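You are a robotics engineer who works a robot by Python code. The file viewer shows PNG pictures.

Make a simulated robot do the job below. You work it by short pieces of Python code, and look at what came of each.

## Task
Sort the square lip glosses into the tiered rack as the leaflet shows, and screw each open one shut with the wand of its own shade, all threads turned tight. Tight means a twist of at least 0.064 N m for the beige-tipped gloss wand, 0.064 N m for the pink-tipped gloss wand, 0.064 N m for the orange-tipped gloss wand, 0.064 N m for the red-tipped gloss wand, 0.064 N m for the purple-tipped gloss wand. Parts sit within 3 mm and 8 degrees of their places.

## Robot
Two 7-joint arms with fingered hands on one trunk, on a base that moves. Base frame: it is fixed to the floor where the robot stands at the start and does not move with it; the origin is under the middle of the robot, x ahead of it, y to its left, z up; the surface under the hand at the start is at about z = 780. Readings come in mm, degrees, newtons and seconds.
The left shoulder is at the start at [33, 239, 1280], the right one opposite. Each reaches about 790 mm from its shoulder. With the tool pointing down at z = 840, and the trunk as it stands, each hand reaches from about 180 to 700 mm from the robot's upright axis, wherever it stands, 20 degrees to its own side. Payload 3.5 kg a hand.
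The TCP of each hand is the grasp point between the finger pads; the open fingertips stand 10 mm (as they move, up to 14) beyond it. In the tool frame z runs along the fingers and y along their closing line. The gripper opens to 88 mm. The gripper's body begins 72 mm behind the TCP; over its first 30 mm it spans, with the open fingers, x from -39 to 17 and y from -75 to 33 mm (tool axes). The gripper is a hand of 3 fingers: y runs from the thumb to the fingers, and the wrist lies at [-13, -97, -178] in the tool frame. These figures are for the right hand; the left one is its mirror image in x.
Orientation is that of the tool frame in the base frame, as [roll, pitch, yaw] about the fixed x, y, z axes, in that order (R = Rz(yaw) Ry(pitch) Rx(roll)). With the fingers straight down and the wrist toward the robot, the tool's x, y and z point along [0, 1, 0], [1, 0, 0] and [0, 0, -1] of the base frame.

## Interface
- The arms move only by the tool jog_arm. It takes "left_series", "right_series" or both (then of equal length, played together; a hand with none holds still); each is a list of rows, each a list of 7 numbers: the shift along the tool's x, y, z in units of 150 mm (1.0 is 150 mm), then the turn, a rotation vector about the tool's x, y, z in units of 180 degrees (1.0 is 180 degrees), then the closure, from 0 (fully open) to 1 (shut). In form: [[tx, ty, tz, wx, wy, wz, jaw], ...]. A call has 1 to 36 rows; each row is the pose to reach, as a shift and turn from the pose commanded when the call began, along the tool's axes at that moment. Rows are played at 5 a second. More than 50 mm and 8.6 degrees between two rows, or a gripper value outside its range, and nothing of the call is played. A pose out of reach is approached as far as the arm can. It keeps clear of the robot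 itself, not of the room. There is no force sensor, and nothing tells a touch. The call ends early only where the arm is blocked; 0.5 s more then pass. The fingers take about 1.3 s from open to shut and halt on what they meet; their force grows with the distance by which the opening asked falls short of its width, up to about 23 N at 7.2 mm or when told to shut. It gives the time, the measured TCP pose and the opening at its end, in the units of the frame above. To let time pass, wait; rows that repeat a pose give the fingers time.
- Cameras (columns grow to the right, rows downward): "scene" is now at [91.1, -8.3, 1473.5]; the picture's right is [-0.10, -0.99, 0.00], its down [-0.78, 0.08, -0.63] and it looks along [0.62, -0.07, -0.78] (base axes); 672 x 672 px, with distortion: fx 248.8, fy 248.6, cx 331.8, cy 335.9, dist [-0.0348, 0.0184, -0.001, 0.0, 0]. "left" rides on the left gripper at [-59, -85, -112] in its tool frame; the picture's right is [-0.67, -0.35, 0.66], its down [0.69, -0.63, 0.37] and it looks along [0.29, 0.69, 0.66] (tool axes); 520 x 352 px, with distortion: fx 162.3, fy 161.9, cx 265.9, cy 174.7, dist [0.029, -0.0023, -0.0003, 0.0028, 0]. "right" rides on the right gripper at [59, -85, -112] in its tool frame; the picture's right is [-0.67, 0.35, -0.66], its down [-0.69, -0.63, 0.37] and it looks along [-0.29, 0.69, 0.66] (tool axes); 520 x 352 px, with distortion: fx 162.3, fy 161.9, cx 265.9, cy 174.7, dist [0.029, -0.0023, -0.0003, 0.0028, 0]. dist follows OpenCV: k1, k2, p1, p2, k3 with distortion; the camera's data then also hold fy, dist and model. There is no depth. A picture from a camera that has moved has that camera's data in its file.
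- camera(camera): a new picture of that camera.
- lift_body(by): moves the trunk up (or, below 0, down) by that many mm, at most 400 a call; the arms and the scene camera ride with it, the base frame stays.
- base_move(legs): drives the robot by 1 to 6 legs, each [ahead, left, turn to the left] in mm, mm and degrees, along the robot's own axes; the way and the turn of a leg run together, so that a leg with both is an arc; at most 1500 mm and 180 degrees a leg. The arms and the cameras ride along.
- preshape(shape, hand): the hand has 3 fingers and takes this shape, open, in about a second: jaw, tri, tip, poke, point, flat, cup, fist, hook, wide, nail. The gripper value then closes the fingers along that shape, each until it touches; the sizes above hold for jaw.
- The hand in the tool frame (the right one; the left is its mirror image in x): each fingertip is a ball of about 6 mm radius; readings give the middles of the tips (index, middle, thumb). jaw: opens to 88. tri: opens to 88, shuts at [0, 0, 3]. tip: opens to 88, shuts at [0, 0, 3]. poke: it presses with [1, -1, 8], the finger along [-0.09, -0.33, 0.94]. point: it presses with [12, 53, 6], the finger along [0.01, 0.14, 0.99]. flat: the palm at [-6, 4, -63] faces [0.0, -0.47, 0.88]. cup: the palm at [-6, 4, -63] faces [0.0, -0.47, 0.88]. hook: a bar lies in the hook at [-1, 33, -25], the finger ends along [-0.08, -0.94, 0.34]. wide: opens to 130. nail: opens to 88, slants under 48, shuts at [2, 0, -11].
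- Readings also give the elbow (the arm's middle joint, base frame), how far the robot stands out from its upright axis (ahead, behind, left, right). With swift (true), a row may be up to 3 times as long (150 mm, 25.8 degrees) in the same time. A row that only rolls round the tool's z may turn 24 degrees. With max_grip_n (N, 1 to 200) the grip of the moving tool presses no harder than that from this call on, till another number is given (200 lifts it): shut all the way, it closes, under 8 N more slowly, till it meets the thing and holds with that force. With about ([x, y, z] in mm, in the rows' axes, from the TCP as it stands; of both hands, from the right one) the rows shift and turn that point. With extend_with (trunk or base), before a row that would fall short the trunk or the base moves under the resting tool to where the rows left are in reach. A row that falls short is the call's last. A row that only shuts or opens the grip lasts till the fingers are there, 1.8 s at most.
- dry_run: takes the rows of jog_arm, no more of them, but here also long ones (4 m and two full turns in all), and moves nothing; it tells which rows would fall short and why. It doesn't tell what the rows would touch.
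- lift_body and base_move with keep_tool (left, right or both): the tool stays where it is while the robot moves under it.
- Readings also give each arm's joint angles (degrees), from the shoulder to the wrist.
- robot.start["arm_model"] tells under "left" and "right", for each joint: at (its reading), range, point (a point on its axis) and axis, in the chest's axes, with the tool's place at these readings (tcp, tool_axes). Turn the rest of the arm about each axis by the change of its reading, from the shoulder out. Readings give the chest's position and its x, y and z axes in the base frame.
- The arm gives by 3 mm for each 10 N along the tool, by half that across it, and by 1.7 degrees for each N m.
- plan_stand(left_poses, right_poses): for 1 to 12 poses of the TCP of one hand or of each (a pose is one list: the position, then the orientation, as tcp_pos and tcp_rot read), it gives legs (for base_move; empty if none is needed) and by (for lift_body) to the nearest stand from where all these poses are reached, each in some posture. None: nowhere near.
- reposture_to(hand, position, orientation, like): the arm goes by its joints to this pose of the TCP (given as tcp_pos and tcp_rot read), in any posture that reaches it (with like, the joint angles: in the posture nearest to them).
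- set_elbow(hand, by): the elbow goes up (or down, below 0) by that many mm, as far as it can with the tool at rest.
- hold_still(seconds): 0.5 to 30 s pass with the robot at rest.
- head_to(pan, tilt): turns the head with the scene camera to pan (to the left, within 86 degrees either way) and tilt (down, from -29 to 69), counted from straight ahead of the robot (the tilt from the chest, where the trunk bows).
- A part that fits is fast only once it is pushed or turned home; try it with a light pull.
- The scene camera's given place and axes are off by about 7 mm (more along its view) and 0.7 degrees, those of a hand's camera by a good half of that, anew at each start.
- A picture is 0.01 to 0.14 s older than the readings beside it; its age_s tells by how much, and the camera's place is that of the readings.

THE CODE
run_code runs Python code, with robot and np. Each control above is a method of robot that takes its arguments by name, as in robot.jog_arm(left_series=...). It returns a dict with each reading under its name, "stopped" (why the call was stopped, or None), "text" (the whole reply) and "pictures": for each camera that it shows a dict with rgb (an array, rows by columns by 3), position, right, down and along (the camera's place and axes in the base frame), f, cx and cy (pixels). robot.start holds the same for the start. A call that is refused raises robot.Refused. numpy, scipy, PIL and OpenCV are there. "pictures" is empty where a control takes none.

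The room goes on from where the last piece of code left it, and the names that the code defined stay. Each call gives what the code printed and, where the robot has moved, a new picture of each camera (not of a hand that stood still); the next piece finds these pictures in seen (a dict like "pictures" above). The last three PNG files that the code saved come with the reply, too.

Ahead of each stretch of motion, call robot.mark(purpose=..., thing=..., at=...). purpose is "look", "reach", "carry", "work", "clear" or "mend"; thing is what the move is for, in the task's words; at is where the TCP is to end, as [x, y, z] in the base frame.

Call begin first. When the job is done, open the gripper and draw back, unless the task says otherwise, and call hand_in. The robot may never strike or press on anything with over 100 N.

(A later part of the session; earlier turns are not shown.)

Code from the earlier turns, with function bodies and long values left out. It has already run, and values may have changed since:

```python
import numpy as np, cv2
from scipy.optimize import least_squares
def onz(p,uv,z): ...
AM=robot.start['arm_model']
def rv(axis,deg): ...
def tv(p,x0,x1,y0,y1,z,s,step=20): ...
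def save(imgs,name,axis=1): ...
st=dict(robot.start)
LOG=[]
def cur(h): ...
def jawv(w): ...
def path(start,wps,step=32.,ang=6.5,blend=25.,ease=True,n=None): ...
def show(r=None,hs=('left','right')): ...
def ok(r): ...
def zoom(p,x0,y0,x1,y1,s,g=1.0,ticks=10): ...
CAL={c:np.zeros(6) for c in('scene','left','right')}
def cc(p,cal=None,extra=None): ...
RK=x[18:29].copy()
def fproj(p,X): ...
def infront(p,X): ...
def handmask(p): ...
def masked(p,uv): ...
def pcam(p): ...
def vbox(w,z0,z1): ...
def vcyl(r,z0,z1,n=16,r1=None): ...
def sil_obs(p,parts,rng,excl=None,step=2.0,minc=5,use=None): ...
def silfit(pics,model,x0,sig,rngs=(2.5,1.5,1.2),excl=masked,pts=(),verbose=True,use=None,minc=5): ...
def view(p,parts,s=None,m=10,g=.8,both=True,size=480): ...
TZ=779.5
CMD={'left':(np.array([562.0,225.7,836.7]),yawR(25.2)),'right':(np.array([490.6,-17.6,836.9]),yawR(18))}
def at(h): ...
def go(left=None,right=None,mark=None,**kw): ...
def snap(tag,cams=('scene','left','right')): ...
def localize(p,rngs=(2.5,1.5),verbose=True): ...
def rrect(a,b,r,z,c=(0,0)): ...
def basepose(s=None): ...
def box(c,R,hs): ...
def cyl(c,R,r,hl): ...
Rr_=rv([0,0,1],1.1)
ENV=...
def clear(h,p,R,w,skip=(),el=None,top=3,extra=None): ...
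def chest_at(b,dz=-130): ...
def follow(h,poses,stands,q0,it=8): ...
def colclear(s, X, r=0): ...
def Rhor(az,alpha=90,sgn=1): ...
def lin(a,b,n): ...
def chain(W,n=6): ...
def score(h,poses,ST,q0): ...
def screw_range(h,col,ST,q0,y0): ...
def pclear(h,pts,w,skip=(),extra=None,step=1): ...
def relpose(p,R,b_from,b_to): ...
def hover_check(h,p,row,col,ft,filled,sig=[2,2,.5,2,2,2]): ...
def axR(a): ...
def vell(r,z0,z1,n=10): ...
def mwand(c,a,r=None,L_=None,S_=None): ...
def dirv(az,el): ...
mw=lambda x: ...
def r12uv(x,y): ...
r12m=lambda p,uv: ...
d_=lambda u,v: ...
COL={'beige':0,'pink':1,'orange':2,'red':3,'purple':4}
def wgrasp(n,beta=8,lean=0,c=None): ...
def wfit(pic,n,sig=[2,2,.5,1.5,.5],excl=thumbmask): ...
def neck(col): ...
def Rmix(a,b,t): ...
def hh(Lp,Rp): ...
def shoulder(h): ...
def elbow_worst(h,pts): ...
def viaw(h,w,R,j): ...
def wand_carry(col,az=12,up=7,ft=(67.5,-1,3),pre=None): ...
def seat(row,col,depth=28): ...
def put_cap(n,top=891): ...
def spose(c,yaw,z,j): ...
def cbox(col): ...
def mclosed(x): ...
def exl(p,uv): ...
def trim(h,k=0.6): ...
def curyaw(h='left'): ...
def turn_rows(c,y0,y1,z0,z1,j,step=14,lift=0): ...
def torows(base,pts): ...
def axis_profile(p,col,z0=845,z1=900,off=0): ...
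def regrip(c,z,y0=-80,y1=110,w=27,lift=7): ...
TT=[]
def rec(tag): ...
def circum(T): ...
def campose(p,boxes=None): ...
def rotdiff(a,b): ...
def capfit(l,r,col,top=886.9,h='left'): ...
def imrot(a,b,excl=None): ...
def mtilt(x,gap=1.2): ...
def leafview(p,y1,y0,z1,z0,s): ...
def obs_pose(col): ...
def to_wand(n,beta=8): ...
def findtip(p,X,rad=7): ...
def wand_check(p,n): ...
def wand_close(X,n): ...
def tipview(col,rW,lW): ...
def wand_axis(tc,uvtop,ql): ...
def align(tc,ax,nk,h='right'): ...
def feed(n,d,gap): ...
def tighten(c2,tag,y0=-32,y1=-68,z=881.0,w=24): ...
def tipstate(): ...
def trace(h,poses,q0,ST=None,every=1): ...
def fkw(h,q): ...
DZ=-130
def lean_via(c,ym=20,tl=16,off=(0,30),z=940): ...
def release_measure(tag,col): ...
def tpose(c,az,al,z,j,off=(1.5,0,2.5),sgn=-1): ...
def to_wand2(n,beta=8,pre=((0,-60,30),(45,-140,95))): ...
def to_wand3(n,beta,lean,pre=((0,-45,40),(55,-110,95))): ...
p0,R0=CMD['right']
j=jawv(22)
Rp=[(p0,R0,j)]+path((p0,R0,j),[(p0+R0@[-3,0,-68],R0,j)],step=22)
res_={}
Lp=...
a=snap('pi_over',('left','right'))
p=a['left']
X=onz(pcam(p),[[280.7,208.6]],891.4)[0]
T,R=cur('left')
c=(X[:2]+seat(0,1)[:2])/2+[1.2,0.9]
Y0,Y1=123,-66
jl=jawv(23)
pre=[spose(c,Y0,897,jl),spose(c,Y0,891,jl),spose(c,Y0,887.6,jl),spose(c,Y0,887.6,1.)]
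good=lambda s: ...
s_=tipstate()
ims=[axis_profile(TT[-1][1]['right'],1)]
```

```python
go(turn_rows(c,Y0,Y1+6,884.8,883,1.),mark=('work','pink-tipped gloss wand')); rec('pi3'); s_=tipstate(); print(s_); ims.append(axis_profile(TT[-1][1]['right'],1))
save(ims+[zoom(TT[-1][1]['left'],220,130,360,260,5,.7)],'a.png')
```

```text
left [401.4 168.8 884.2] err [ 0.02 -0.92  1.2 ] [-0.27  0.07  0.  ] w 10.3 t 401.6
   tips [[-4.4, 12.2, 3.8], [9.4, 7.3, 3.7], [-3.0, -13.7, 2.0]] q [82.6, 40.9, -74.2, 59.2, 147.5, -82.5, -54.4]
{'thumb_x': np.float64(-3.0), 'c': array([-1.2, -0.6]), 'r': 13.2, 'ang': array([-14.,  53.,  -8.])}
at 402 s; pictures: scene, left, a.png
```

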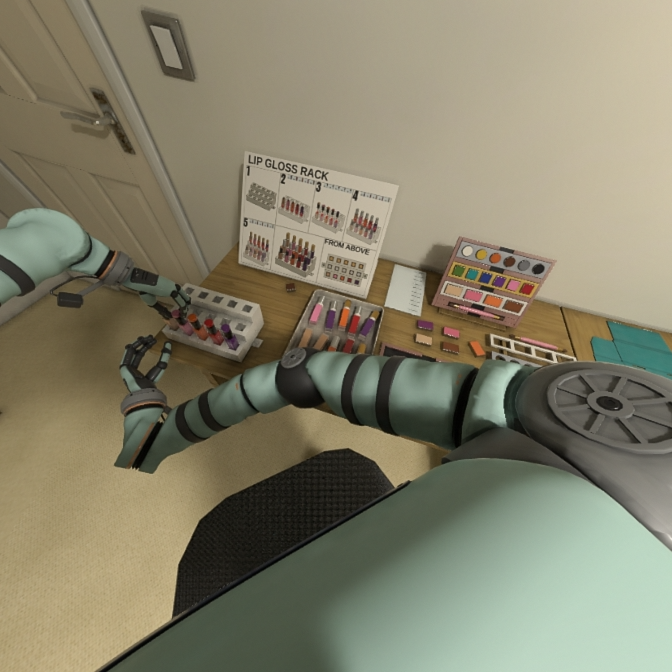

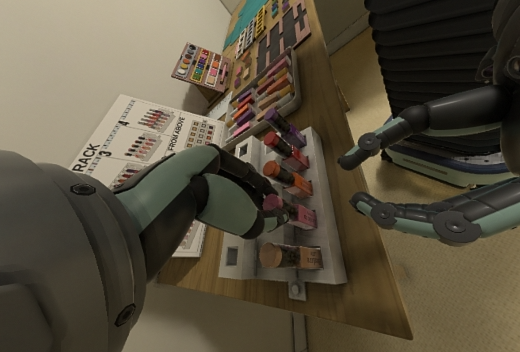

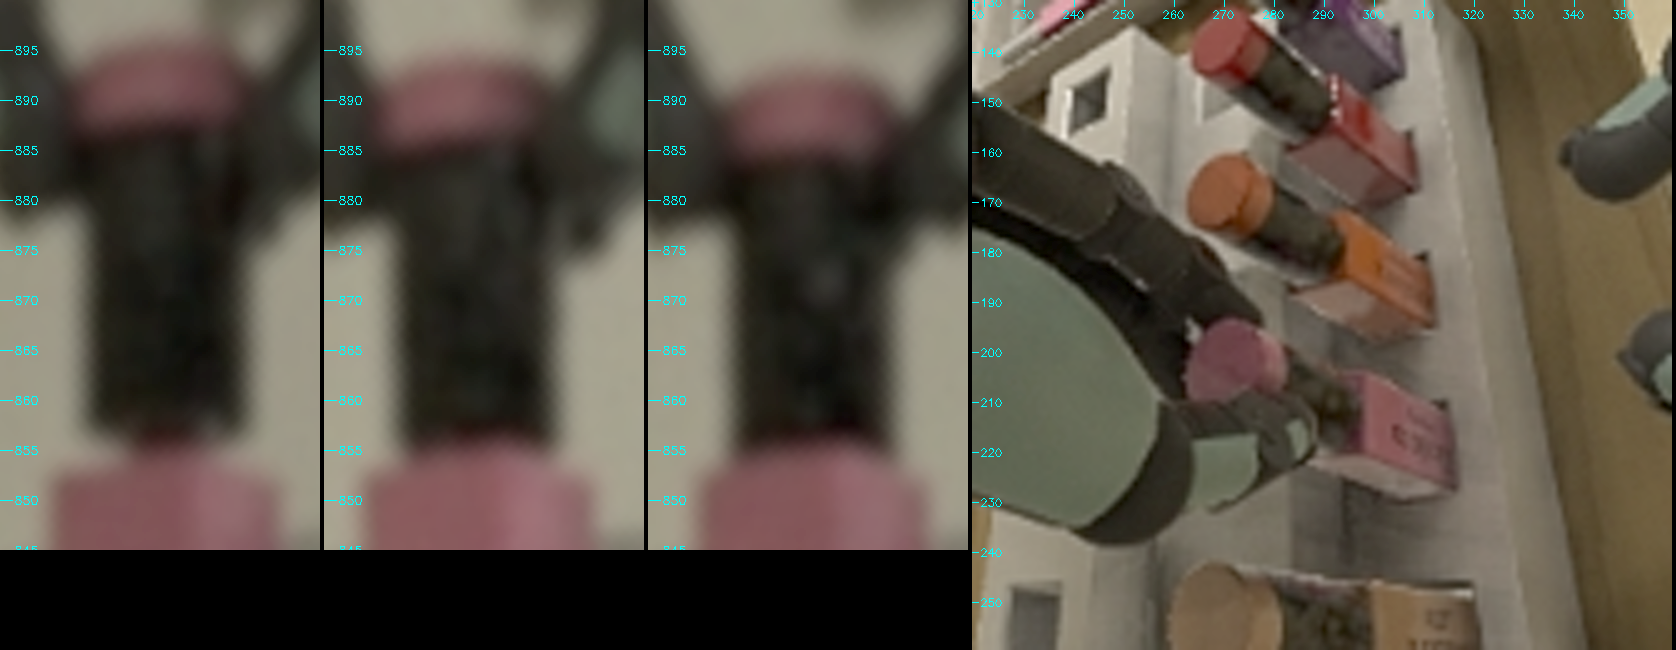

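```python
put_cap('pink',887)
print(CAL)
best=[]
for i,p in enumerate(LOG):
    q=pcam(p); X=np.array([[a_,b_,799.] for a_ in (430,540,650) for b_ in (-90,-165,-240)])
    if not infront(q,X).all(): continue
    u=fproj(q,X); H_,W_=p['rgb'].shape[:2]; ins=(u[:,0]>3)&(u[:,0]<W_-3)&(u[:,1]>3)&(u[:,1]<H_-3)
    if p['cam']!='scene':
        hm=handmask(p); ins&=~hm[np.clip(u[:,1],0,H_-1).astype(int),np.clip(u[:,0],0,W_-1).astype(int)]
    if ins.sum()>=7:
        v=fproj(q,[X[4],X[4]+[10,0,0],X[4]+[0,10,0]]); best.append((round(float(np.sqrt(abs(np.cross(v[1]-v[0],v[2]-v[0]))))/10,2),i,p['cam'],p['tag'],int(ins.sum()),q['position'].round().tolist()))
for b_ in sorted(best)[::-1][:30]: print(b_)
print([(i,p['tag']) for i,p in enumerate(LOG) if p['cam']=='scene'])
```

```text
{'scene': array([ 0.82,  5.99, -6.26,  0.33,  0.51, -0.5 ]), 'left': array([-1.97, -1.05, -0.65,  0.04,  0.35,  0.01]), 'right': array([ 0.22, -0.33,  8.14,  0.63, -0.49,  0.33])}
(0.54, 28, 'left', 'clear1', 8, [296.0, 70.0, 1124.0])
(0.48, 47, 'scene', 'overbeige', 9, [250.0, -488.0, 1334.0])
(0.48, 36, 'scene', 'overorange', 9, [249.0, -495.0, 1333.0])
(0.45, 83, 'left', 't0', 8, [300.0, 98.0, 997.0])
(0.39, 1, 'right', 'start', 9, [321.0, -170.0, 1171.0])
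(0.38, 85, 'left', 't-28', 8, [297.0, 113.0, 997.0])
(0.37, 33, 'scene', 'corner', 9, [198.0, -524.0, 1476.0])
(0.35, 56, 'scene', 'overw1', 9, [174.0, -234.0, 1330.0])
(0.34, 178, 'scene', 'pi_g', 9, [175.0, -235.0, 1332.0])
(0.34, 157, 'scene', 're_g', 9, [174.0, -235.0, 1332.0])
(0.34, 134, 'scene', 'be_g', 9, [175.0, -235.0, 1332.0])
(0.34, 109, 'scene', 'w2over', 9, [174.0, -233.0, 1331.0])
(0.34, 87, 'left', 't-36', 9, [297.0, 129.0, 996.0])
(0.34, 61, 'scene', 'w1over', 9, [174.0, -233.0, 1332.0])
(0.34, 51, 'scene', 'beigeover', 9, [173.0, -232.0, 1331.0])
(0.34, 45, 'scene', 'orangeover', 9, [140.0, -244.0, 1333.0])
(0.34, 41, 'scene', 'R1', 9, [140.0, -243.0, 1333.0])
(0.31, 176, 'left', 're open', 9, [300.0, 109.0, 995.0])
(0.31, 174, 'left', 're4', 9, [302.0, 110.0, 994.0])
(0.31, 115, 'left', 'purpledown', 9, [291.0, 152.0, 1044.0])
(0.31, 113, 'left', 'w2over2', 9, [291.0, 152.0, 1043.0])
(0.31, 110, 'left', 'w2over', 9, [291.0, 152.0, 1043.0])
(0.31, 108, 'left', 'atw2', 9, [293.0, 151.0, 1042.0])
(0.31, 93, 'left', 'g2', 9, [302.0, 144.0, 996.0])
(0.31, 91, 'left', 'open', 9, [299.0, 143.0, 996.0])
(0.3, 165, 'left', 'reddown', 9, [290.0, 194.0, 1042.0])
(0.3, 163, 'left', 're_h2', 9, [291.0, 193.0, 1042.0])
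(0.3, 161, 'left', 're_h', 9, [291.0, 193.0, 1042.0])
(0.3, 158, 'left', 're_g', 9, [291.0, 193.0, 1043.0])
(0.3, 89, 'left', 't-44', 9, [298.0, 143.0, 996.0])
[(0, 'start'), (3, 'over1'), (6, 'atgrasp1'), (9, 'atgrasp1c'), (13, 'pinkover'), (17, 'redover'), (20, 'redin'), (23, 'purpleover'), (27, 'clear1'), (30, 'trunk'), (33, 'corner'), (36, 'overorange'), (41, 'R1'), (45, 'orangeover'), (47, 'overbeige'), (51, 'beigeover'), (56, 'overw1'), (61, 'w1over'), (109, 'w2over'), (134, 'be_g'), (157, 're_g'), (178, 'pi_g')]
at 402 s; pictures: none, as the robot has not moved
```

```python
TI=[28,47,83,1,178,174]
save([np.concatenate([tv(LOG[i],400,690,-280,-45,798,2.2,20) for i in TI[:3]],1),np.concatenate([tv(LOG[i],400,690,-280,-45,798,2.2,20) for i in TI[3:]],1)],'a.png',axis=0)
print([ (i,LOG[i].get('dx')) for i in TI])
```

```text
[(28, array([ 0.13,  0.29, -0.16, -0.03,  0.04,  0.06])), (47, None), (83, None), (1, array([ 0.91,  0.31, -0.02,  0.02,  0.01,  0.05])), (178, None), (174, None)]
at 402 s; pictures: a.png
```

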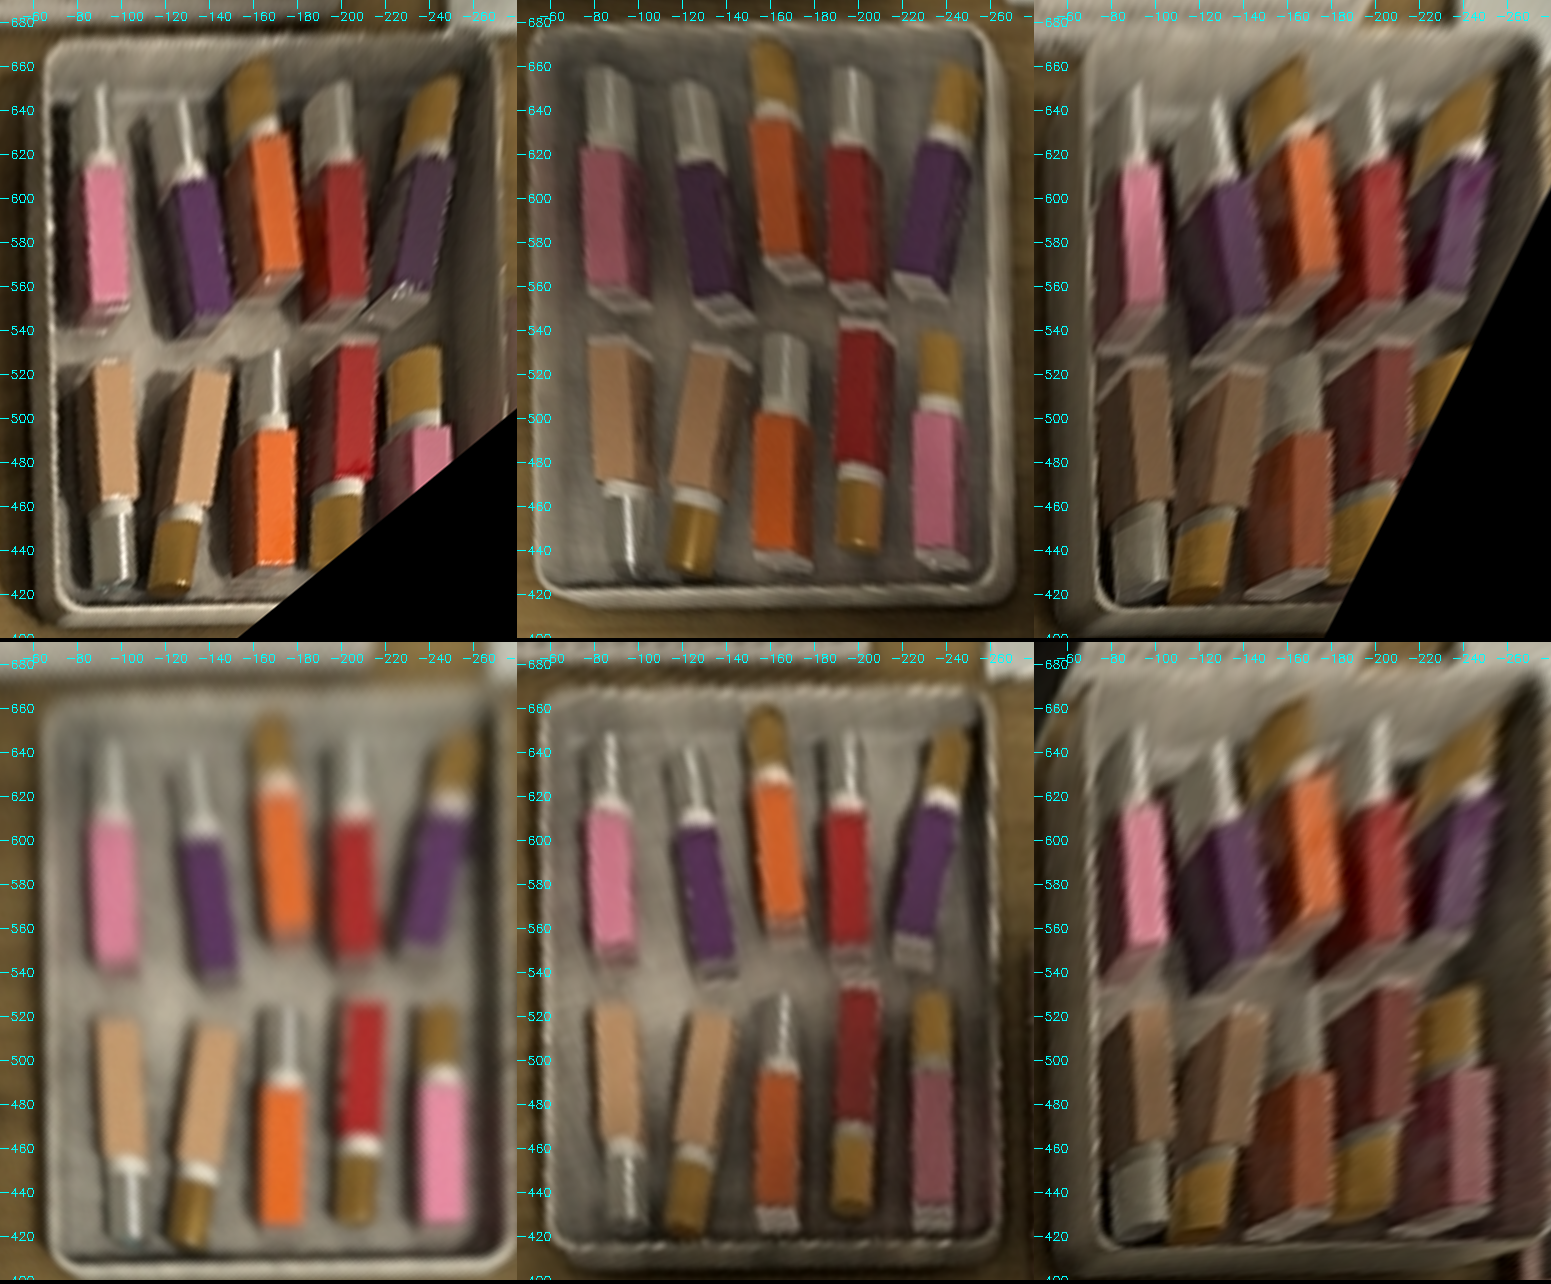

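```python
# base centre (x,y), heading of base->cap in degrees
TB0={'pink S':(551,-94.5,2),'purple S':(546,-141,7.5),'orange G':(565,-174,6),'red S':(553,-203,1.5),'purple G':(557,-231,-10),
     'beige S':(526,-95.5,183.5),'beige G':(522,-140,172),'orange S':(432,-170,-1),'red G':(534,-208,177.5),'pink G':(432,-241,0.5)}
def bframe(b):
    a=np.array([np.cos(np.radians(b[2])),np.sin(np.radians(b[2])),0]); up=np.array([0,0,1.]); return np.array([up,np.cross(a,up),a]).T
def mgloss(c,R,G):
    w,bh,z1,z2,r=G; return [np.array(c)+V@R.T for V in(vbox(w,0,bh),vcyl(r,z1,z2))]
def mtray(x): return [V for k in range(10) for V in mgloss([x[3*k],x[3*k+1],x[35]],bframe(x[3*k:3*k+3]),x[30:35])]
x=np.r_[np.array(list(TB0.values())).ravel(),17.2,64,68,100,7.8,790.]; sg=np.r_[np.tile([4,4,3],10),.5,2,2,3,.7,1.5]; x0=x.copy()
PI=[28,83,174,1,47,178]; PP=[LOG[i] for i in PI]
for p in PP[:3]: p['boxes']=[cbox(k) for k in range(5)]; p.setdefault('sig',np.r_[.5,.5,.5,.09,.09,.09]); localize(p); p['boxes']=[]
def shift_init(p,dw,X=np.array([540,-165,798.])):
    u=fproj(cc(p,extra=np.zeros(6)),[X+dw])[0]; s=least_squares(lambda d:np.r_[(fproj(cc(p,extra=d),[X])[0]-u)/.1,d/[4,4,4,.5,.5,.5]],np.zeros(6)); return s.x
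D0=[p['dx'].copy() for p in PP[:3]]+[shift_init(LOG[1],[-7,-2,0]),shift_init(LOG[47],[7,7,0]),shift_init(LOG[178],[-1,7,0])]
SD=[[.4,.4,.4,.06,.06,.06]]*3+[[3,3,3,.5,.5,.5]]*3
z=np.r_[x,np.concatenate(D0)]; z0=z.copy(); sz=np.r_[sg,np.concatenate(SD)]; KEEP=[p.get('dx') for p in PP]
for rng in (2.5,1.5,1.2):
    OB=[]
    for k,p in enumerate(PP):
        p['dx']=z[36+6*k:42+6*k]; OB.append(sil_obs(p,mtray(z),rng,None if p['cam']=='scene' else masked,minc=7))
    def res(z):
        M=mtray(z); e=[(z-z0)/sz]
        for k,(p,O) in enumerate(zip(PP,OB)):
            q=cc(p,extra=z[36+6*k:42+6*k]); X=np.concatenate([M[m][I]+(M[m][J]-M[m][I])*T[:,None] for m,I,J,T,uv,n in O]); uv=np.concatenate([o[4] for o in O]); n=np.concatenate([o[5] for o in O]); e.append(((fproj(q,X)-uv)*n).sum(1)/.5)
        return np.concatenate(e)
    sol=least_squares(res,z,loss='cauchy',x_scale='jac',max_nfev=15); z=sol.x
for k,p in enumerate(PP): p['dx']=z[36+6*k:42+6*k]
print(z[:30].reshape(10,3),z[30:36],z[36:].reshape(-1,6),np.sqrt(np.mean(sol.fun**2)))
TB={n:z[3*k:3*k+3].copy() for k,n in enumerate(TB0)}; GG=z[30:35].copy(); GZ=z[35]
save([view(p,mtray(z),both=False,m=14,size=760) for p in (LOG[28],LOG[47])],'a.png'); save([view(p,mtray(z),both=False,m=14,size=760) for p in (LOG[1],LOG[178])],'b.png')
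```

```text
loc left [ 0.1   0.3  -0.13 -0.05  0.03  0.03] 94 0.45
loc left [-0.24 -0.27  0.34  0.06 -0.01  0.01] 62 0.56
loc left [-0.02 -0.01 -0.4  -0.01 -0.01 -0.02] 79 0.69
[[ 551.94  -96.54    3.46]
 [ 546.99 -142.82    8.5 ]
 [ 567.04 -174.55    6.23]
 [ 554.49 -204.41    2.13]
 [ 557.84 -233.66  -10.52]
 [ 521.66  -97.1   182.94]
 [ 518.83 -142.33  171.1 ]
 [ 433.09 -170.99   -0.39]
 [ 530.99 -208.94  177.36]
 [ 434.28 -243.18    0.89]] [ 17.3   60.66  65.26  95.94   8.92 792.14] [[ 0.08  0.41 -0.08  0.01  0.02  0.02]
 [-0.18 -0.21  0.44  0.06 -0.01  0.01]
 [-0.15 -0.07 -0.58 -0.01 -0.03 -0.03]
 [-0.24  4.18  4.95  0.42  0.2   0.77]
 [ 1.65 -1.92  1.67 -0.32 -0.13 -0.33]
 [-0.01  2.43  2.36  0.32  0.34  1.49]] 0.6716353713253045
at 402 s; pictures: a.png, b.png
```

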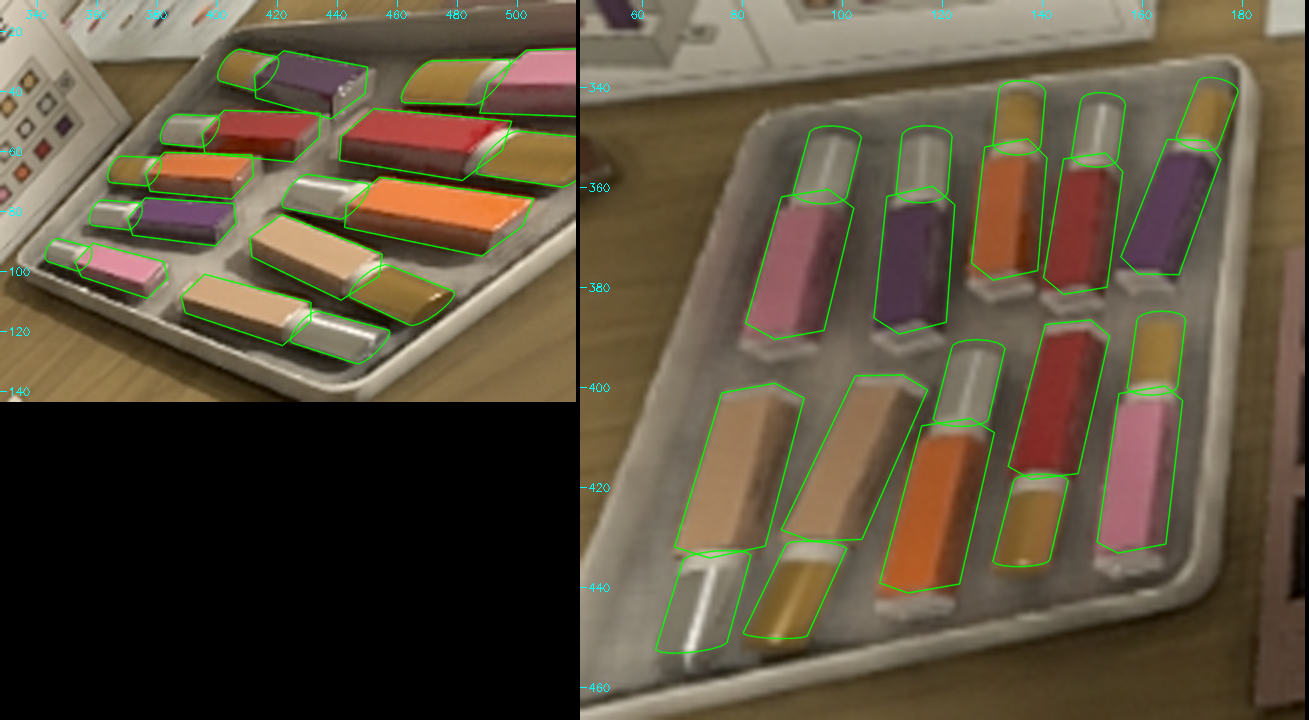

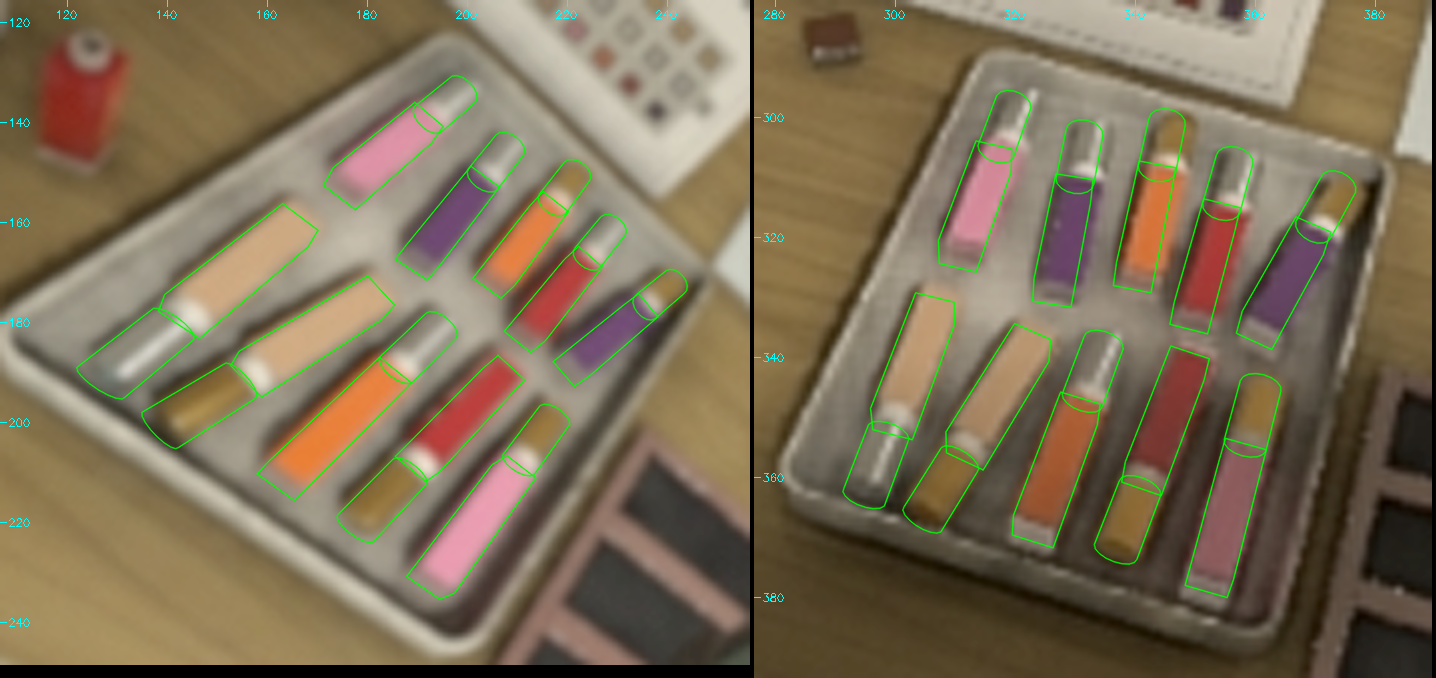

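```python
for p,d in zip(PP[3:],D0[3:]): pass
def mrim(x): R=rv([0,0,1],x[2]); c=np.array([x[0],x[1],0]); return [c+np.r_[rrect(x[3],x[4],x[6],x[5]),rrect(x[3]-x[7],x[4]-x[7],x[6],TZ)]@R.T]
xt=silfit([LOG[28],LOG[83],LOG[174],LOG[1],LOG[47]],mrim,[541,-168,1,129,101,801,15,1],[4,4,1,4,4,4,4,2],rngs=(3,2,1.5),excl=lambda p,uv:np.zeros(len(uv),bool) if p['cam']=='scene' else masked(p,uv))
save([view(p,mrim(xt),both=False,m=10,size=800) for p in (LOG[28],LOG[174])],'a.png'); save([view(p,mrim(xt),both=False,m=10,size=800) for p in (LOG[1],LOG[47])],'b.png')
```

```text
[ 539.32 -167.76    1.22  129.28  102.34  803.18   14.79    2.94] sd [0.17 0.11 0.06 0.27 0.23 0.25 1.02 0.21] n [209, 152, 134, 128, 121] rms 0.89
at 402 s; pictures: a.png, b.png
```

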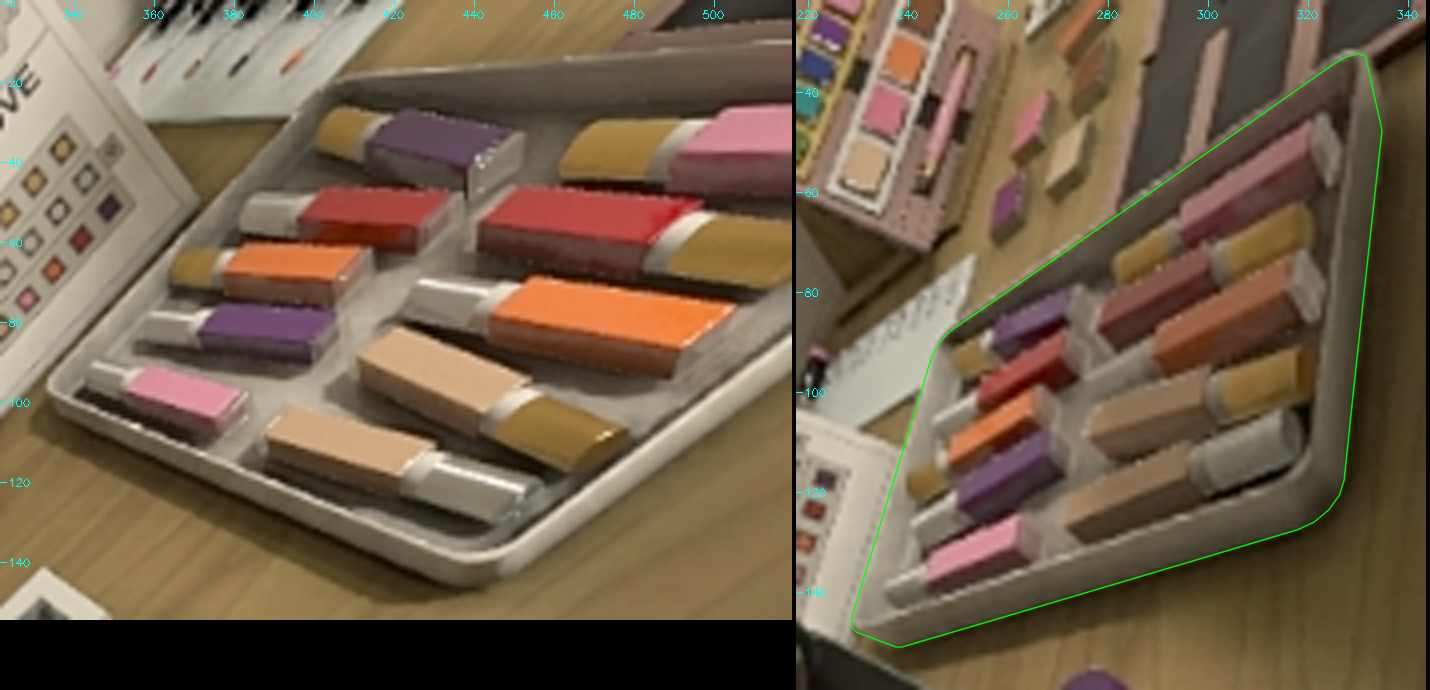

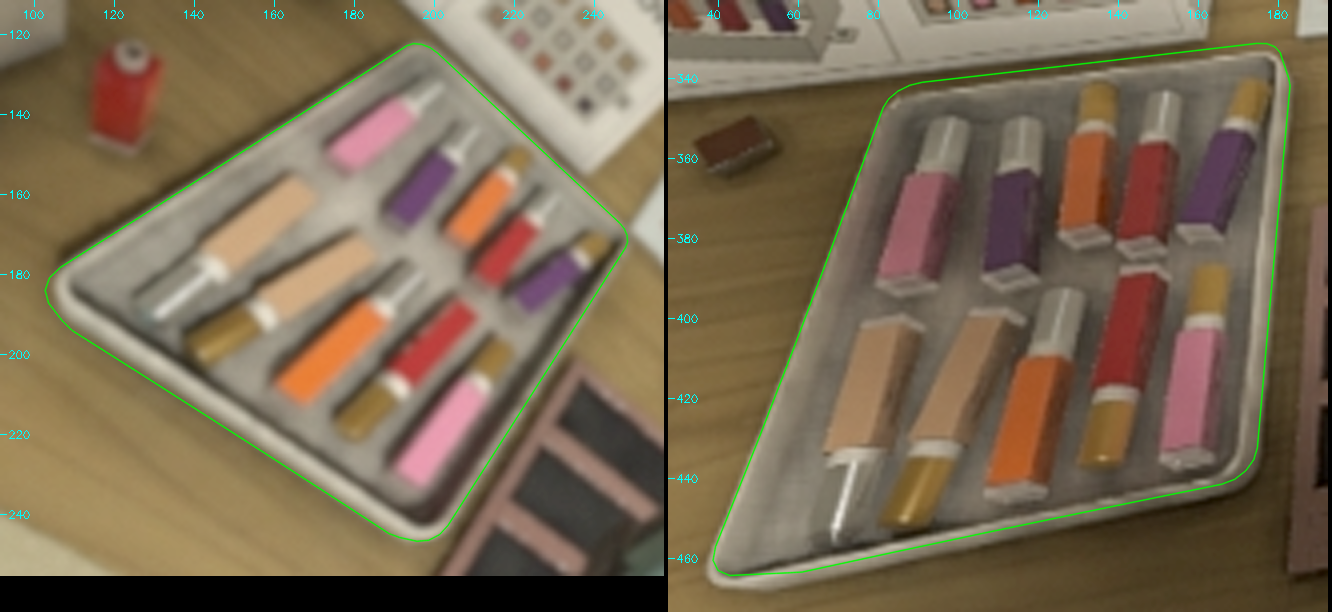

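```python
for n in TB: b=TB[n]; TB[n]=np.r_[b[:2]-4.8*bframe(b)[:2,2],b[2]]
GG=np.array([17.2,65.5,70,101,8.4]); GZ=792.0; print({n:v.round(1).tolist() for n,v in TB.items()})
Rt_=rv([0,0,1],1.2); tc_=np.array([539.3,-167.8,791.5])
for nm,o,hs in (('trayL',[0,100,0],[128,1.8,11.5]),('trayR',[0,-100,0],[128,1.8,11.5]),('trayF',[-126.5,0,0],[1.8,101,11.5]),('trayB',[126.5,0,0],[1.8,101,11.5]),('trayfloor',[0,0,-10],[127,100,1.9])): ENV[nm]=box(tc_+Rt_@o,Rt_,hs)
def put_gloss(n,c,R): ENV['g_'+n]=box(np.array(c)+R[:,2]*32.75,R,[8.6,8.6,32.75]); ENV['g_'+n+'cap']=cyl(np.array(c)+R[:,2]*83.2,R,8.4,17.8)
def lie(n): return np.r_[TB[n][:2],GZ],bframe(TB[n])
for n in TB: put_gloss(n,*lie(n))
def gloss_grasp(n,s,al,beta=0,sgn=1,off=(0,0,4.5)):
    """tool pose with the point s mm up the bottle at tool point off; al from the bottle's down direction; fingers on +y side for sgn=+1"""
    c,Rb=lie(n); a=Rb[:,2]; z=-a*np.cos(np.radians(al))+np.array([0,0,-1.])*np.sin(np.radians(al)); y=Rb[:,1]*np.sign(Rb[1,1])*sgn; R=np.array([np.cross(y,z),y,z]).T
    R=rv(a*np.sign(a[0]),beta)@R; return c+a*s-R@np.array(off),R
def sk(n): return ['g_'+n,'trayfloor','table']
for n in TB:
    print(n)
    for s in (86,78,57):
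        out=[]
        for al in (50,60,70,80):
            o=[]
            for beta in (-16,-8,0,8,16):
                p,R=gloss_grasp(n,s,al,beta,off=(-1.5,0,4.5)); c_=clear('right',p,R,21,skip=sk(n),top=1)[0]; fl_=clear('right',p,R,21,skip=[k for k in ENV if k!='trayfloor'],top=1)[0][0]; o.append((min(c_[0],fl_+2),beta,c_[1][:9],c_[2]))
            out.append((al,)+max(o))
        print('  ',s,[(a_,round(b_,1),c_,d_,e_) for a_,b_,c_,d_,e_ in out])
```

```text
{'pink S': [547.1, -96.8, 3.5], 'purple S': [542.2, -143.5, 8.5], 'orange G': [562.3, -175.1, 6.2], 'red S': [549.7, -204.6, 2.1], 'purple G': [553.1, -232.8, -10.5], 'beige S': [526.5, -96.9, 182.9], 'beige G': [523.6, -143.1, 171.1], 'orange S': [428.3, -171.0, -0.4], 'red G': [535.8, -209.2, 177.4], 'pink G': [429.5, -243.3, 0.9]}
pink S
   86 [(50, -22.3, -16, 'leaflet', 'wrist'), (60, -7.5, -16, 'trayL', 'idx0'), (70, -3.2, 16, 'trayL', 'mid0'), (80, -1.9, 16, 'trayL', 'mid0')]
   78 [(50, -15.3, -16, 'leaflet', 'wrist'), (60, -7.4, 8, 'trayL', 'mid0'), (70, -3.0, 16, 'trayL', 'mid0'), (80, -1.6, 16, 'trayL', 'mid0')]
   57 [(50, -8.0, -16, 'trayL', 'mid0'), (60, -3.6, 16, 'trayL', 'mid0'), (70, -2.3, 16, 'trayL', 'mid0'), (80, -0.8, 16, 'trayL', 'mid0')]
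purple S
   86 [(50, -20.1, -16, 'leaflet', 'wrist'), (60, -2.1, 16, 'leaflet', 'wrist'), (70, 3.0, 8, 'g_orange ', 'th0'), (80, 1.9, 8, 'g_orange ', 'th0')]
   78 [(50, -13.3, -16, 'leaflet', 'wrist'), (60, -0.4, 8, 'leaflet', 'wrist'), (70, 0.4, 0, 'g_pink Sc', 'mid0'), (80, 0.9, 0, 'g_pink S', 'idx0')]
   57 [(50, -4.9, -8, 'g_pink S', 'mid1'), (60, -1.7, 8, 'g_orange ', 'th0'), (70, -1.1, 0, 'g_pink S', 'mid1'), (80, -0.2, 0, 'g_pink S', 'mid0')]
orange G
   86 [(50, -11.4, 16, 'leaflet', 'palm'), (60, -2.4, 16, 'trayB', 'th1'), (70, -0.2, 16, 'g_red Sca', 'th0'), (80, 1.6, 8, 'g_red Sca', 'th0')]
   78 [(50, -6.3, 16, 'leaflet', 'palm'), (60, 1.0, 8, 'g_red Sca', 'th0'), (70, 1.7, 0, 'g_purple ', 'mid0'), (80, 1.9, 0, 'g_purple ', 'mid0')]
   57 [(50, -0.8, 8, 'g_purple ', 'mid0'), (60, -0.3, 8, 'g_red Sca', 'th0'), (70, -0.2, 8, 'g_red Sca', 'th0'), (80, -0.2, 8, 'g_red Sca', 'th0')]
red S
   86 [(50, 0.8, 16, 'g_orange ', 'mid0'), (60, 2.3, 16, 'g_orange ', 'mid0'), (70, 2.8, 16, 'g_orange ', 'idx0'), (80, 2.2, 16, 'g_orange ', 'idx0')]
   78 [(50, 0.3, 16, 'g_orange ', 'mid0'), (60, 1.8, 16, 'g_orange ', 'mid0'), (70, 2.5, 16, 'g_orange ', 'idx0'), (80, 1.7, 16, 'g_orange ', 'idx0')]
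   57 [(50, -4.4, 16, 'g_orange ', 'mid0'), (60, -2.7, 16, 'g_orange ', 'mid0'), (70, -1.5, 16, 'g_orange ', 'mid0'), (80, -0.6, 16, 'g_purple ', 'th1')]
purple G
   86 [(50, -7.0, 16, 'trayR', 'th0'), (60, -7.1, 16, 'trayR', 'th0'), (70, -5.8, -16, 'trayR', 'th0'), (80, -5.6, -16, 'trayR', 'th0')]
   78 [(50, -7.1, -8, 'trayR', 'th0'), (60, -4.4, -16, 'trayR', 'th0'), (70, -4.2, -16, 'trayR', 'th0'), (80, -4.0, -16, 'trayR', 'th0')]
   57 [(50, -3.5, -16, 'g_red S', 'idx1'), (60, -3.1, -8, 'trayR', 'th0'), (70, -2.4, -8, 'trayR', 'th0'), (80, -2.2, -8, 'g_red S', 'idx0')]
beige S
   86 [(50, -5.8, 0, 'trayL', 'idx1'), (60, -4.4, 0, 'trayL', 'idx1'), (70, -3.5, 0, 'trayL', 'idx1'), (80, -2.7, 0, 'g_beige G', 'th0')]
   78 [(50, -5.7, 8, 'g_beige G', 'th0'), (60, -4.6, 8, 'g_beige G', 'th0'), (70, -3.7, 0, 'trayL', 'idx1'), (80, -2.8, 0, 'trayL', 'idx0')]
   57 [(50, -5.3, 8, 'g_beige G', 'th0'), (60, -4.8, 8, 'g_beige G', 'th0'), (70, -3.7, 8, 'g_beige G', 'th0'), (80, -3.1, 8, 'g_beige G', 'th0')]
beige G
   86 [(50, -6.8, 16, 'trayF', 'th1'), (60, -3.9, 16, 'g_beige S', 'idx0'), (70, -2.9, 16, 'g_beige S', 'idx0'), (80, -1.9, 16, 'g_beige S', 'idx0')]
   78 [(50, -4.0, 16, 'g_beige S', 'idx0'), (60, -2.7, 16, 'g_beige S', 'idx0'), (70, -1.5, 16, 'g_beige S', 'idx0'), (80, -0.5, 16, 'g_beige S', 'idx0')]
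   57 [(50, -3.6, 16, 'g_orange ', 'th1'), (60, -3.0, 16, 'g_orange ', 'th1'), (70, -3.0, 16, 'g_orange ', 'th1'), (80, -2.7, 16, 'g_orange ', 'th0')]
orange S
   86 [(50, -4.5, 8, 'g_beige G', 'mid0'), (60, -4.1, 16, 'g_beige G', 'mid0'), (70, -4.1, 16, 'g_beige G', 'mid0'), (80, -3.8, 16, 'g_beige G', 'mid0')]
   78 [(50, -6.7, 16, 'g_beige G', 'mid0'), (60, -5.9, 16, 'g_beige G', 'mid0'), (70, -4.1, 16, 'g_red G', 'th0'), (80, -4.1, 16, 'g_red G', 'th0')]
   57 [(50, -5.7, 16, 'g_red G', 'th1'), (60, -4.7, 16, 'g_red G', 'th0'), (70, -4.6, 8, 'g_beige G', 'mid0'), (80, -3.1, 8, 'g_beige G', 'mid0')]
red G
   86 [(50, -4.5, 16, 'g_pink G', 'th1'), (60, -3.5, 16, 'g_pink G', 'th1'), (70, -3.2, 16, 'g_pink G', 'th1'), (80, -2.0, 8, 'g_orange ', 'idx0')]
   78 [(50, -5.0, 16, 'g_pink G', 'th1'), (60, -4.0, 16, 'g_pink G', 'th1'), (70, -3.2, 8, 'g_orange ', 'idx0'), (80, -1.8, 8, 'g_orange ', 'idx0')]
   57 [(50, -5.5, 8, 'g_orange ', 'idx0'), (60, -4.0, 8, 'g_orange ', 'idx0'), (70, -2.5, 8, 'g_orange ', 'idx0'), (80, -1.3, 8, 'g_orange ', 'idx0')]
pink G
   86 [(50, -7.4, 8, 'g_red G', 'mid0'), (60, -5.5, 8, 'trayR', 'th0'), (70, -4.8, 8, 'trayR', 'th0'), (80, -4.4, 8, 'trayR', 'th0')]
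   78 [(50, -7.0, 8, 'g_red G', 'mid0'), (60, -5.5, 8, 'trayR', 'th0'), (70, -4.8, 8, 'trayR', 'th0'), (80, -4.4, 8, 'trayR', 'th0')]
   57 [(50, -5.7, 8, 'g_red G', 'mid0'), (60, -5.4, 8, 'trayR', 'th0'), (70, -4.8, 8, 'trayR', 'th0'), (80, -4.3, 0, 'g_red G', 'mid0')]
at 402 s; pictures: none, as the robot has not moved
```

```python
E0=dict(ENV)
def stand_gloss(row,col): put_gloss('r%d%d'%(row,col),seat(row,col),Rr_)
def ins_pose(row,col,s,al,az,sgn,off=(-1.5,0,5)):
    R=Rhor(az+RK[2],al,sgn); return seat(row,col)+[0,0,s]-R@np.array(off),R
for row in (1,2):
  for full in (0,1):
    ENV.clear(); ENV.update(E0)
    if row==2: [stand_gloss(1,k) for k in range(5)]
    [stand_gloss(row,k) for k in ((0,1) if not full else (0,1,3,4))]
    print('row',row,'right side full' if full else 'right side empty')
    for az,sgn in ((0,1),(90,-1),(90,1)):
        for s in (86,78):
            print('  ',az,sgn,s,[(al,)+clear('right',*ins_pose(row,2,s,al,az,sgn),21,top=1)[0] for al in (55,65,72,80)])
ENV.clear(); ENV.update(E0)
```

```text
row 1 right side empty
   0 1 86 [(55, 0.3, 'g_r11cap', 'mid0'), (65, 1.3, 'g_r11cap', 'mid0'), (72, 0.1, 'c_pink', 'idx1'), (80, -4.6, 'c_pink', 'idx1')]
   0 1 78 [(55, 0.3, 'g_r11cap', 'mid0'), (65, -3.4, 'c_pink', 'idx1'), (72, -7.1, 'c_pink', 'idx2'), (80, -7.9, 'c_pink', 'idx2')]
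   90 -1 86 [(55, 13.8, 'c_orange', 'th0'), (65, 13.5, 'c_orange', 'th0'), (72, 13.3, 'c_orange', 'th0'), (80, 6.0, 'c_purple', 'palm')]
   90 -1 78 [(55, 10.3, 'c_orange', 'th0'), (65, 10.2, 'c_orange', 'th0'), (72, 7.3, 'c_red', 'th1'), (80, 2.6, 'c_red', 'th1')]
   90 1 86 [(55, 9.1, 'c_orange', 'idx0'), (65, 4.4, 'c_red', 'idx1'), (72, 0.2, 'c_red', 'idx1'), (80, -4.4, 'c_red', 'idx1')]
   90 1 78 [(55, 2.5, 'c_red', 'idx1'), (65, -3.2, 'c_red', 'idx1'), (72, -6.0, 'c_red', 'idx2'), (80, -6.1, 'c_red', 'idx2')]
row 1 right side full
   0 1 86 [(55, 0.3, 'g_r11cap', 'mid0'), (65, 1.3, 'g_r11cap', 'mid0'), (72, 0.1, 'c_pink', 'idx1'), (80, -4.6, 'c_pink', 'idx1')]
   0 1 78 [(55, 0.3, 'g_r11cap', 'mid0'), (65, -3.4, 'c_pink', 'idx1'), (72, -7.1, 'c_pink', 'idx2'), (80, -7.9, 'c_pink', 'idx2')]
   90 -1 86 [(55, 9.0, 'g_r14cap', 'palm'), (65, -4.3, 'g_r14cap', 'palm'), (72, -14.0, 'g_r14cap', 'palm'), (80, -16.0, 'g_r14cap', 'palm')]
   90 -1 78 [(55, 1.0, 'g_r14cap', 'palm'), (65, -12.3, 'g_r14cap', 'palm'), (72, -17.1, 'g_r14cap', 'palm'), (80, -16.0, 'g_r14cap', 'palm')]
   90 1 86 [(55, 9.1, 'c_orange', 'idx0'), (65, -1.0, 'g_r14cap', 'palm'), (72, -10.0, 'g_r14cap', 'palm'), (80, -17.0, 'g_r14cap', 'palm')]
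   90 1 78 [(55, 2.5, 'c_red', 'idx1'), (65, -8.5, 'g_r14cap', 'palm'), (72, -16.4, 'g_r14cap', 'palm'), (80, -17.0, 'g_r14cap', 'palm')]
row 2 right side empty
   0 1 86 [(55, 0.3, 'g_r21cap', 'mid0'), (65, 1.3, 'g_r21cap', 'mid0'), (72, 0.2, 'g_r11cap', 'idx1'), (80, -4.6, 'g_r11cap', 'idx2')]
   0 1 78 [(55, 0.3, 'g_r21cap', 'mid0'), (65, -3.3, 'g_r11cap', 'idx1'), (72, -7.0, 'g_r11cap', 'idx2'), (80, -7.6, 'g_r11cap', 'idx2')]
   90 -1 86 [(55, 14.1, 'g_r12cap', 'th0'), (65, 13.8, 'g_r12cap', 'th0'), (72, 13.6, 'g_r12cap', 'th0'), (80, 6.3, 'g_r14cap', 'palm')]
   90 -1 78 [(55, 10.6, 'g_r12cap', 'th0'), (65, 10.5, 'g_r12cap', 'th0'), (72, 7.5, 'g_r13cap', 'th1'), (80, 2.8, 'g_r13cap', 'th1')]
   90 1 86 [(55, 9.4, 'g_r12cap', 'idx0'), (65, 4.6, 'g_r13cap', 'idx1'), (72, 0.3, 'g_r13cap', 'idx1'), (80, -4.2, 'g_r13cap', 'idx1')]
   90 1 78 [(55, 2.8, 'g_r13cap', 'idx1'), (65, -3.0, 'g_r13cap', 'idx1'), (72, -5.7, 'g_r13cap', 'idx2'), (80, -5.8, 'g_r13cap', 'idx2')]
row 2 right side full
   0 1 86 [(55, 0.3, 'g_r21cap', 'mid0'), (65, 1.3, 'g_r21cap', 'mid0'), (72, 0.2, 'g_r11cap', 'idx1'), (80, -4.6, 'g_r11cap', 'idx2')]
   0 1 78 [(55, 0.3, 'g_r21cap', 'mid0'), (65, -3.3, 'g_r11cap', 'idx1'), (72, -7.0, 'g_r11cap', 'idx2'), (80, -7.6, 'g_r11cap', 'idx2')]
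   90 -1 86 [(55, 9.0, 'g_r24cap', 'palm'), (65, -4.3, 'g_r24cap', 'palm'), (72, -14.0, 'g_r24cap', 'palm'), (80, -16.0, 'g_r24cap', 'palm')]
   90 -1 78 [(55, 1.0, 'g_r24cap', 'palm'), (65, -12.3, 'g_r24cap', 'palm'), (72, -17.1, 'g_r24cap', 'palm'), (80, -16.0, 'g_r24cap', 'palm')]
   90 1 86 [(55, 9.4, 'g_r12cap', 'idx0'), (65, -1.0, 'g_r24cap', 'palm'), (72, -10.0, 'g_r24cap', 'palm'), (80, -17.0, 'g_r24cap', 'palm')]
   90 1 78 [(55, 2.8, 'g_r13cap', 'idx1'), (65, -8.5, 'g_r24cap', 'palm'), (72, -16.4, 'g_r24cap', 'palm'), (80, -17.0, 'g_r24cap', 'palm')]
at 402 s; pictures: none, as the robot has not moved
```

```python
ENV.clear(); ENV.update(E0); [stand_gloss(1,k) for k in (0,1)]
for az in (4,8,12,16,20):
    print(az,[(al,s)+clear('right',*ins_pose(1,2,s,al,az,1),21,top=1)[0] for al,s in ((65,86),(70,86),(75,86),(75,90),(80,90))])
ENV.clear(); ENV.update(E0)
ST=[np.r_[basepose(),DZ]]; qr0=st['right_joint angles']
def carryW(pg,Rg,pi,Ri,n=5):
    W=[(pg,Rg),(pg+[0,0,60],Rg),((pg+pi)/2*[1,1,0]+[0,0,1010],Rmix(Rg,Ri,.55)),(pi+[0,0,45],Ri),(pi,Ri)]; return chain(W,n)
def seeds(h,p,R,n=60):
    lo,hi=np.array(AM[h]['range']).T; Q0=np.random.RandomState(1).uniform(lo+15,hi-15,(n,7)); E,Q,EL,WR=follow(h,[(p,R)],ST*n,Q0); return Q[0][E[0]<.5],EL[0][E[0]<.5]
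for n in TB:
    nm,g=n.split(); row=1 if g=='S' else 2; col=COL[nm]; away=abs(TB[n][2])<90
    for lab,sg,az,sgi in ((('A',1,10,1),('B',-1,90,-1)) if away else (('C',1,90,-1),)):
        pg,Rg=gloss_grasp(n,86,72 if lab!='B' else 80,10 if lab=='A' else 0,sg); pi,Ri=ins_pose(row,col,86,72 if lab!='B' else 80,az,sgi)
        Qs,_=seeds('right',pg,Rg); 
        if not len(Qs): print(n,lab,'pick unreachable'); continue
        E,mg,cl,ez,Q=score('right',carryW(pg,Rg,pi,Ri),ST*len(Qs),Qs); okk=(E<1)&(cl>10)
        if not okk.any(): print(n,lab,'no path',E.min()); continue
        for br in (1,-1):
            m=okk&(np.sign(Q[0,:,5])==br)
            if m.any(): i=np.where(m)[0][np.argmax(mg[m])]; print(n,lab,'marg',round(mg[i]),'col',round(cl[i]),'elz',round(ez[i]),Q[0,i].round(),Q[-1,i].round())
```

```text
4 [(65, 86, 2.8, 'g_r11cap', 'mid0'), (70, 86, 1.5, 'c_pink', 'idx1'), (75, 86, -1.5, 'c_pink', 'idx1'), (75, 90, 2.4, 'c_pink', 'idx1'), (80, 90, -0.6, 'c_pink', 'idx1')]
8 [(65, 86, 4.5, 'g_r11cap', 'mid0'), (70, 86, 2.1, 'c_pink', 'idx1'), (75, 86, -0.6, 'c_pink', 'idx1'), (75, 90, 2.9, 'c_pink', 'idx1'), (80, 90, 0.1, 'c_pink', 'idx1')]
12 [(65, 86, 5.8, 'c_pink', 'idx1'), (70, 86, 3.4, 'c_pink', 'idx1'), (75, 86, 1.1, 'c_pink', 'idx1'), (75, 90, 4.1, 'c_pink', 'idx1'), (80, 90, 1.7, 'c_pink', 'idx1')]
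16 [(65, 86, 7.3, 'c_pink', 'idx1'), (70, 86, 5.3, 'c_pink', 'idx1'), (75, 86, 3.5, 'c_pink', 'idx1'), (75, 90, 6.0, 'c_pink', 'idx1'), (80, 90, 3.8, 'c_red', 'th2')]
20 [(65, 86, 7.6, 'c_orange', 'idx1'), (70, 86, 5.6, 'c_orange', 'idx2'), (75, 86, 3.2, 'c_orange', 'idx2'), (75, 90, 6.0, 'c_orange', 'idx2'), (80, 90, 3.3, 'c_orange', 'idx2')]
pink S A marg 16 col 50 elz 912 [ 59.  -0.  66.  63. 141. 133.  55.] [ 51.  -5. -45.  73. 123.  72. 148.]
pink S A marg 38 col 154 elz 921 [  43.   18.   20.   62.   91. -110.  -18.] [ 68.   6. -69.  74.   6. -84.  33.]
pink S B pick unreachable
purple S A marg 8 col 22 elz 864 [ 54.   3.  60.  66. 138. 146.  44.] [ 34.   9. -49. 106. 120.  82. 136.]
purple S A marg 21 col 102 elz 908 [  39.   22.   17.   65.  101. -116.  -18.] [ 45.  17. -59. 107.  -3. -92.  19.]
purple S B marg 17 col 124 elz 1061 [  77.   32.  -76.   46.  131. -141. -155.] [  77.   37. -104.  110.   10. -103. -126.]
orange G A marg 7 col 39 elz 898 [ 53.   7.  62.  66. 137. 149.  40.] [ 46.   2. -40.  87. 128.  72. 138.]
orange G A marg 31 col 150 elz 917 [  38.   24.   22.   65.  103. -120.  -18.] [ 59.  13. -58.  87.   2. -83.  20.]
orange G B marg 16 col 211 elz 1066 [  75.   39.  -76.   50.  131. -140. -156.] [  84.   31. -100.   93.   10.  -85. -133.]
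red S A marg 6 col 13 elz 873 [ 44.   7.  56.  76. 144. 154.  44.] [ 40.   5. -48.  96. 121.  80. 139.]
red S A marg 20 col 127 elz 900 [  29.   27.   21.   76.  107. -117.  -13.] [ 53.  14. -62.  97.   0. -92.  24.]
red S B marg 18 col 150 elz 1071 [  75.   48.  -83.   64.  136. -134. -151.] [  82.   31. -105.  102.   13.  -99. -125.]
purple G A marg 6 col 22 elz 868 [ 39.   5.  61.  88. 146. 153.  50.] [ 35.  10. -41. 107. 127.  78. 131.]
purple G A marg 14 col 128 elz 882 [  19.   26.   27.   87.  103. -111.   -8.] [ 44.  19. -51. 107.  -1. -86.  11.]
purple G B marg 14 col 161 elz 1086 [  73.   56.  -84.   69.  141. -130. -145.] [  80.   43. -102.  111.    7.  -94. -130.]
beige S C marg 13 col 47 elz 853 [ 15.  20. -25. 125.  43. -95.  12.] [ 46.  -5. -34.  71. -25. -54. 151.]
beige G C marg 8 col 73 elz 848 [  10.   19.  -26.  129.   35. -100.   24.] [ 50.  -1. -31.  71. -18. -53. 146.]
orange S A marg 15 col 186 elz 1115 [  85.   75. -121.  107.   30.   17.   56.] [  95.   14. -105.   86.   37.  -96.   71.]
orange S A marg 16 col 148 elz 864 [  13.   23.    8.  105.   98. -101.   -1.] [ 64.  12. -69.  86.   7. -91.  34.]
orange S B marg 12 col 177 elz 1088 [  81.   46.  -91.   85.  142. -124. -131.] [  87.   24. -109.   93.   17.  -95. -122.]
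red G C no path 33.02529179480742
pink G A marg 14 col 168 elz 870 [   5.   27.   15.  109.  108. -107.   -5.] [ 70.  11. -66.  75.   8. -80.  29.]
pink G B marg 18 col 215 elz 1099 [  80.   57.  -96.  100.  136. -117. -134.] [  89.   24. -105.   82.   14.  -80. -130.]
at 402 s; pictures: none, as the robot has not moved
```

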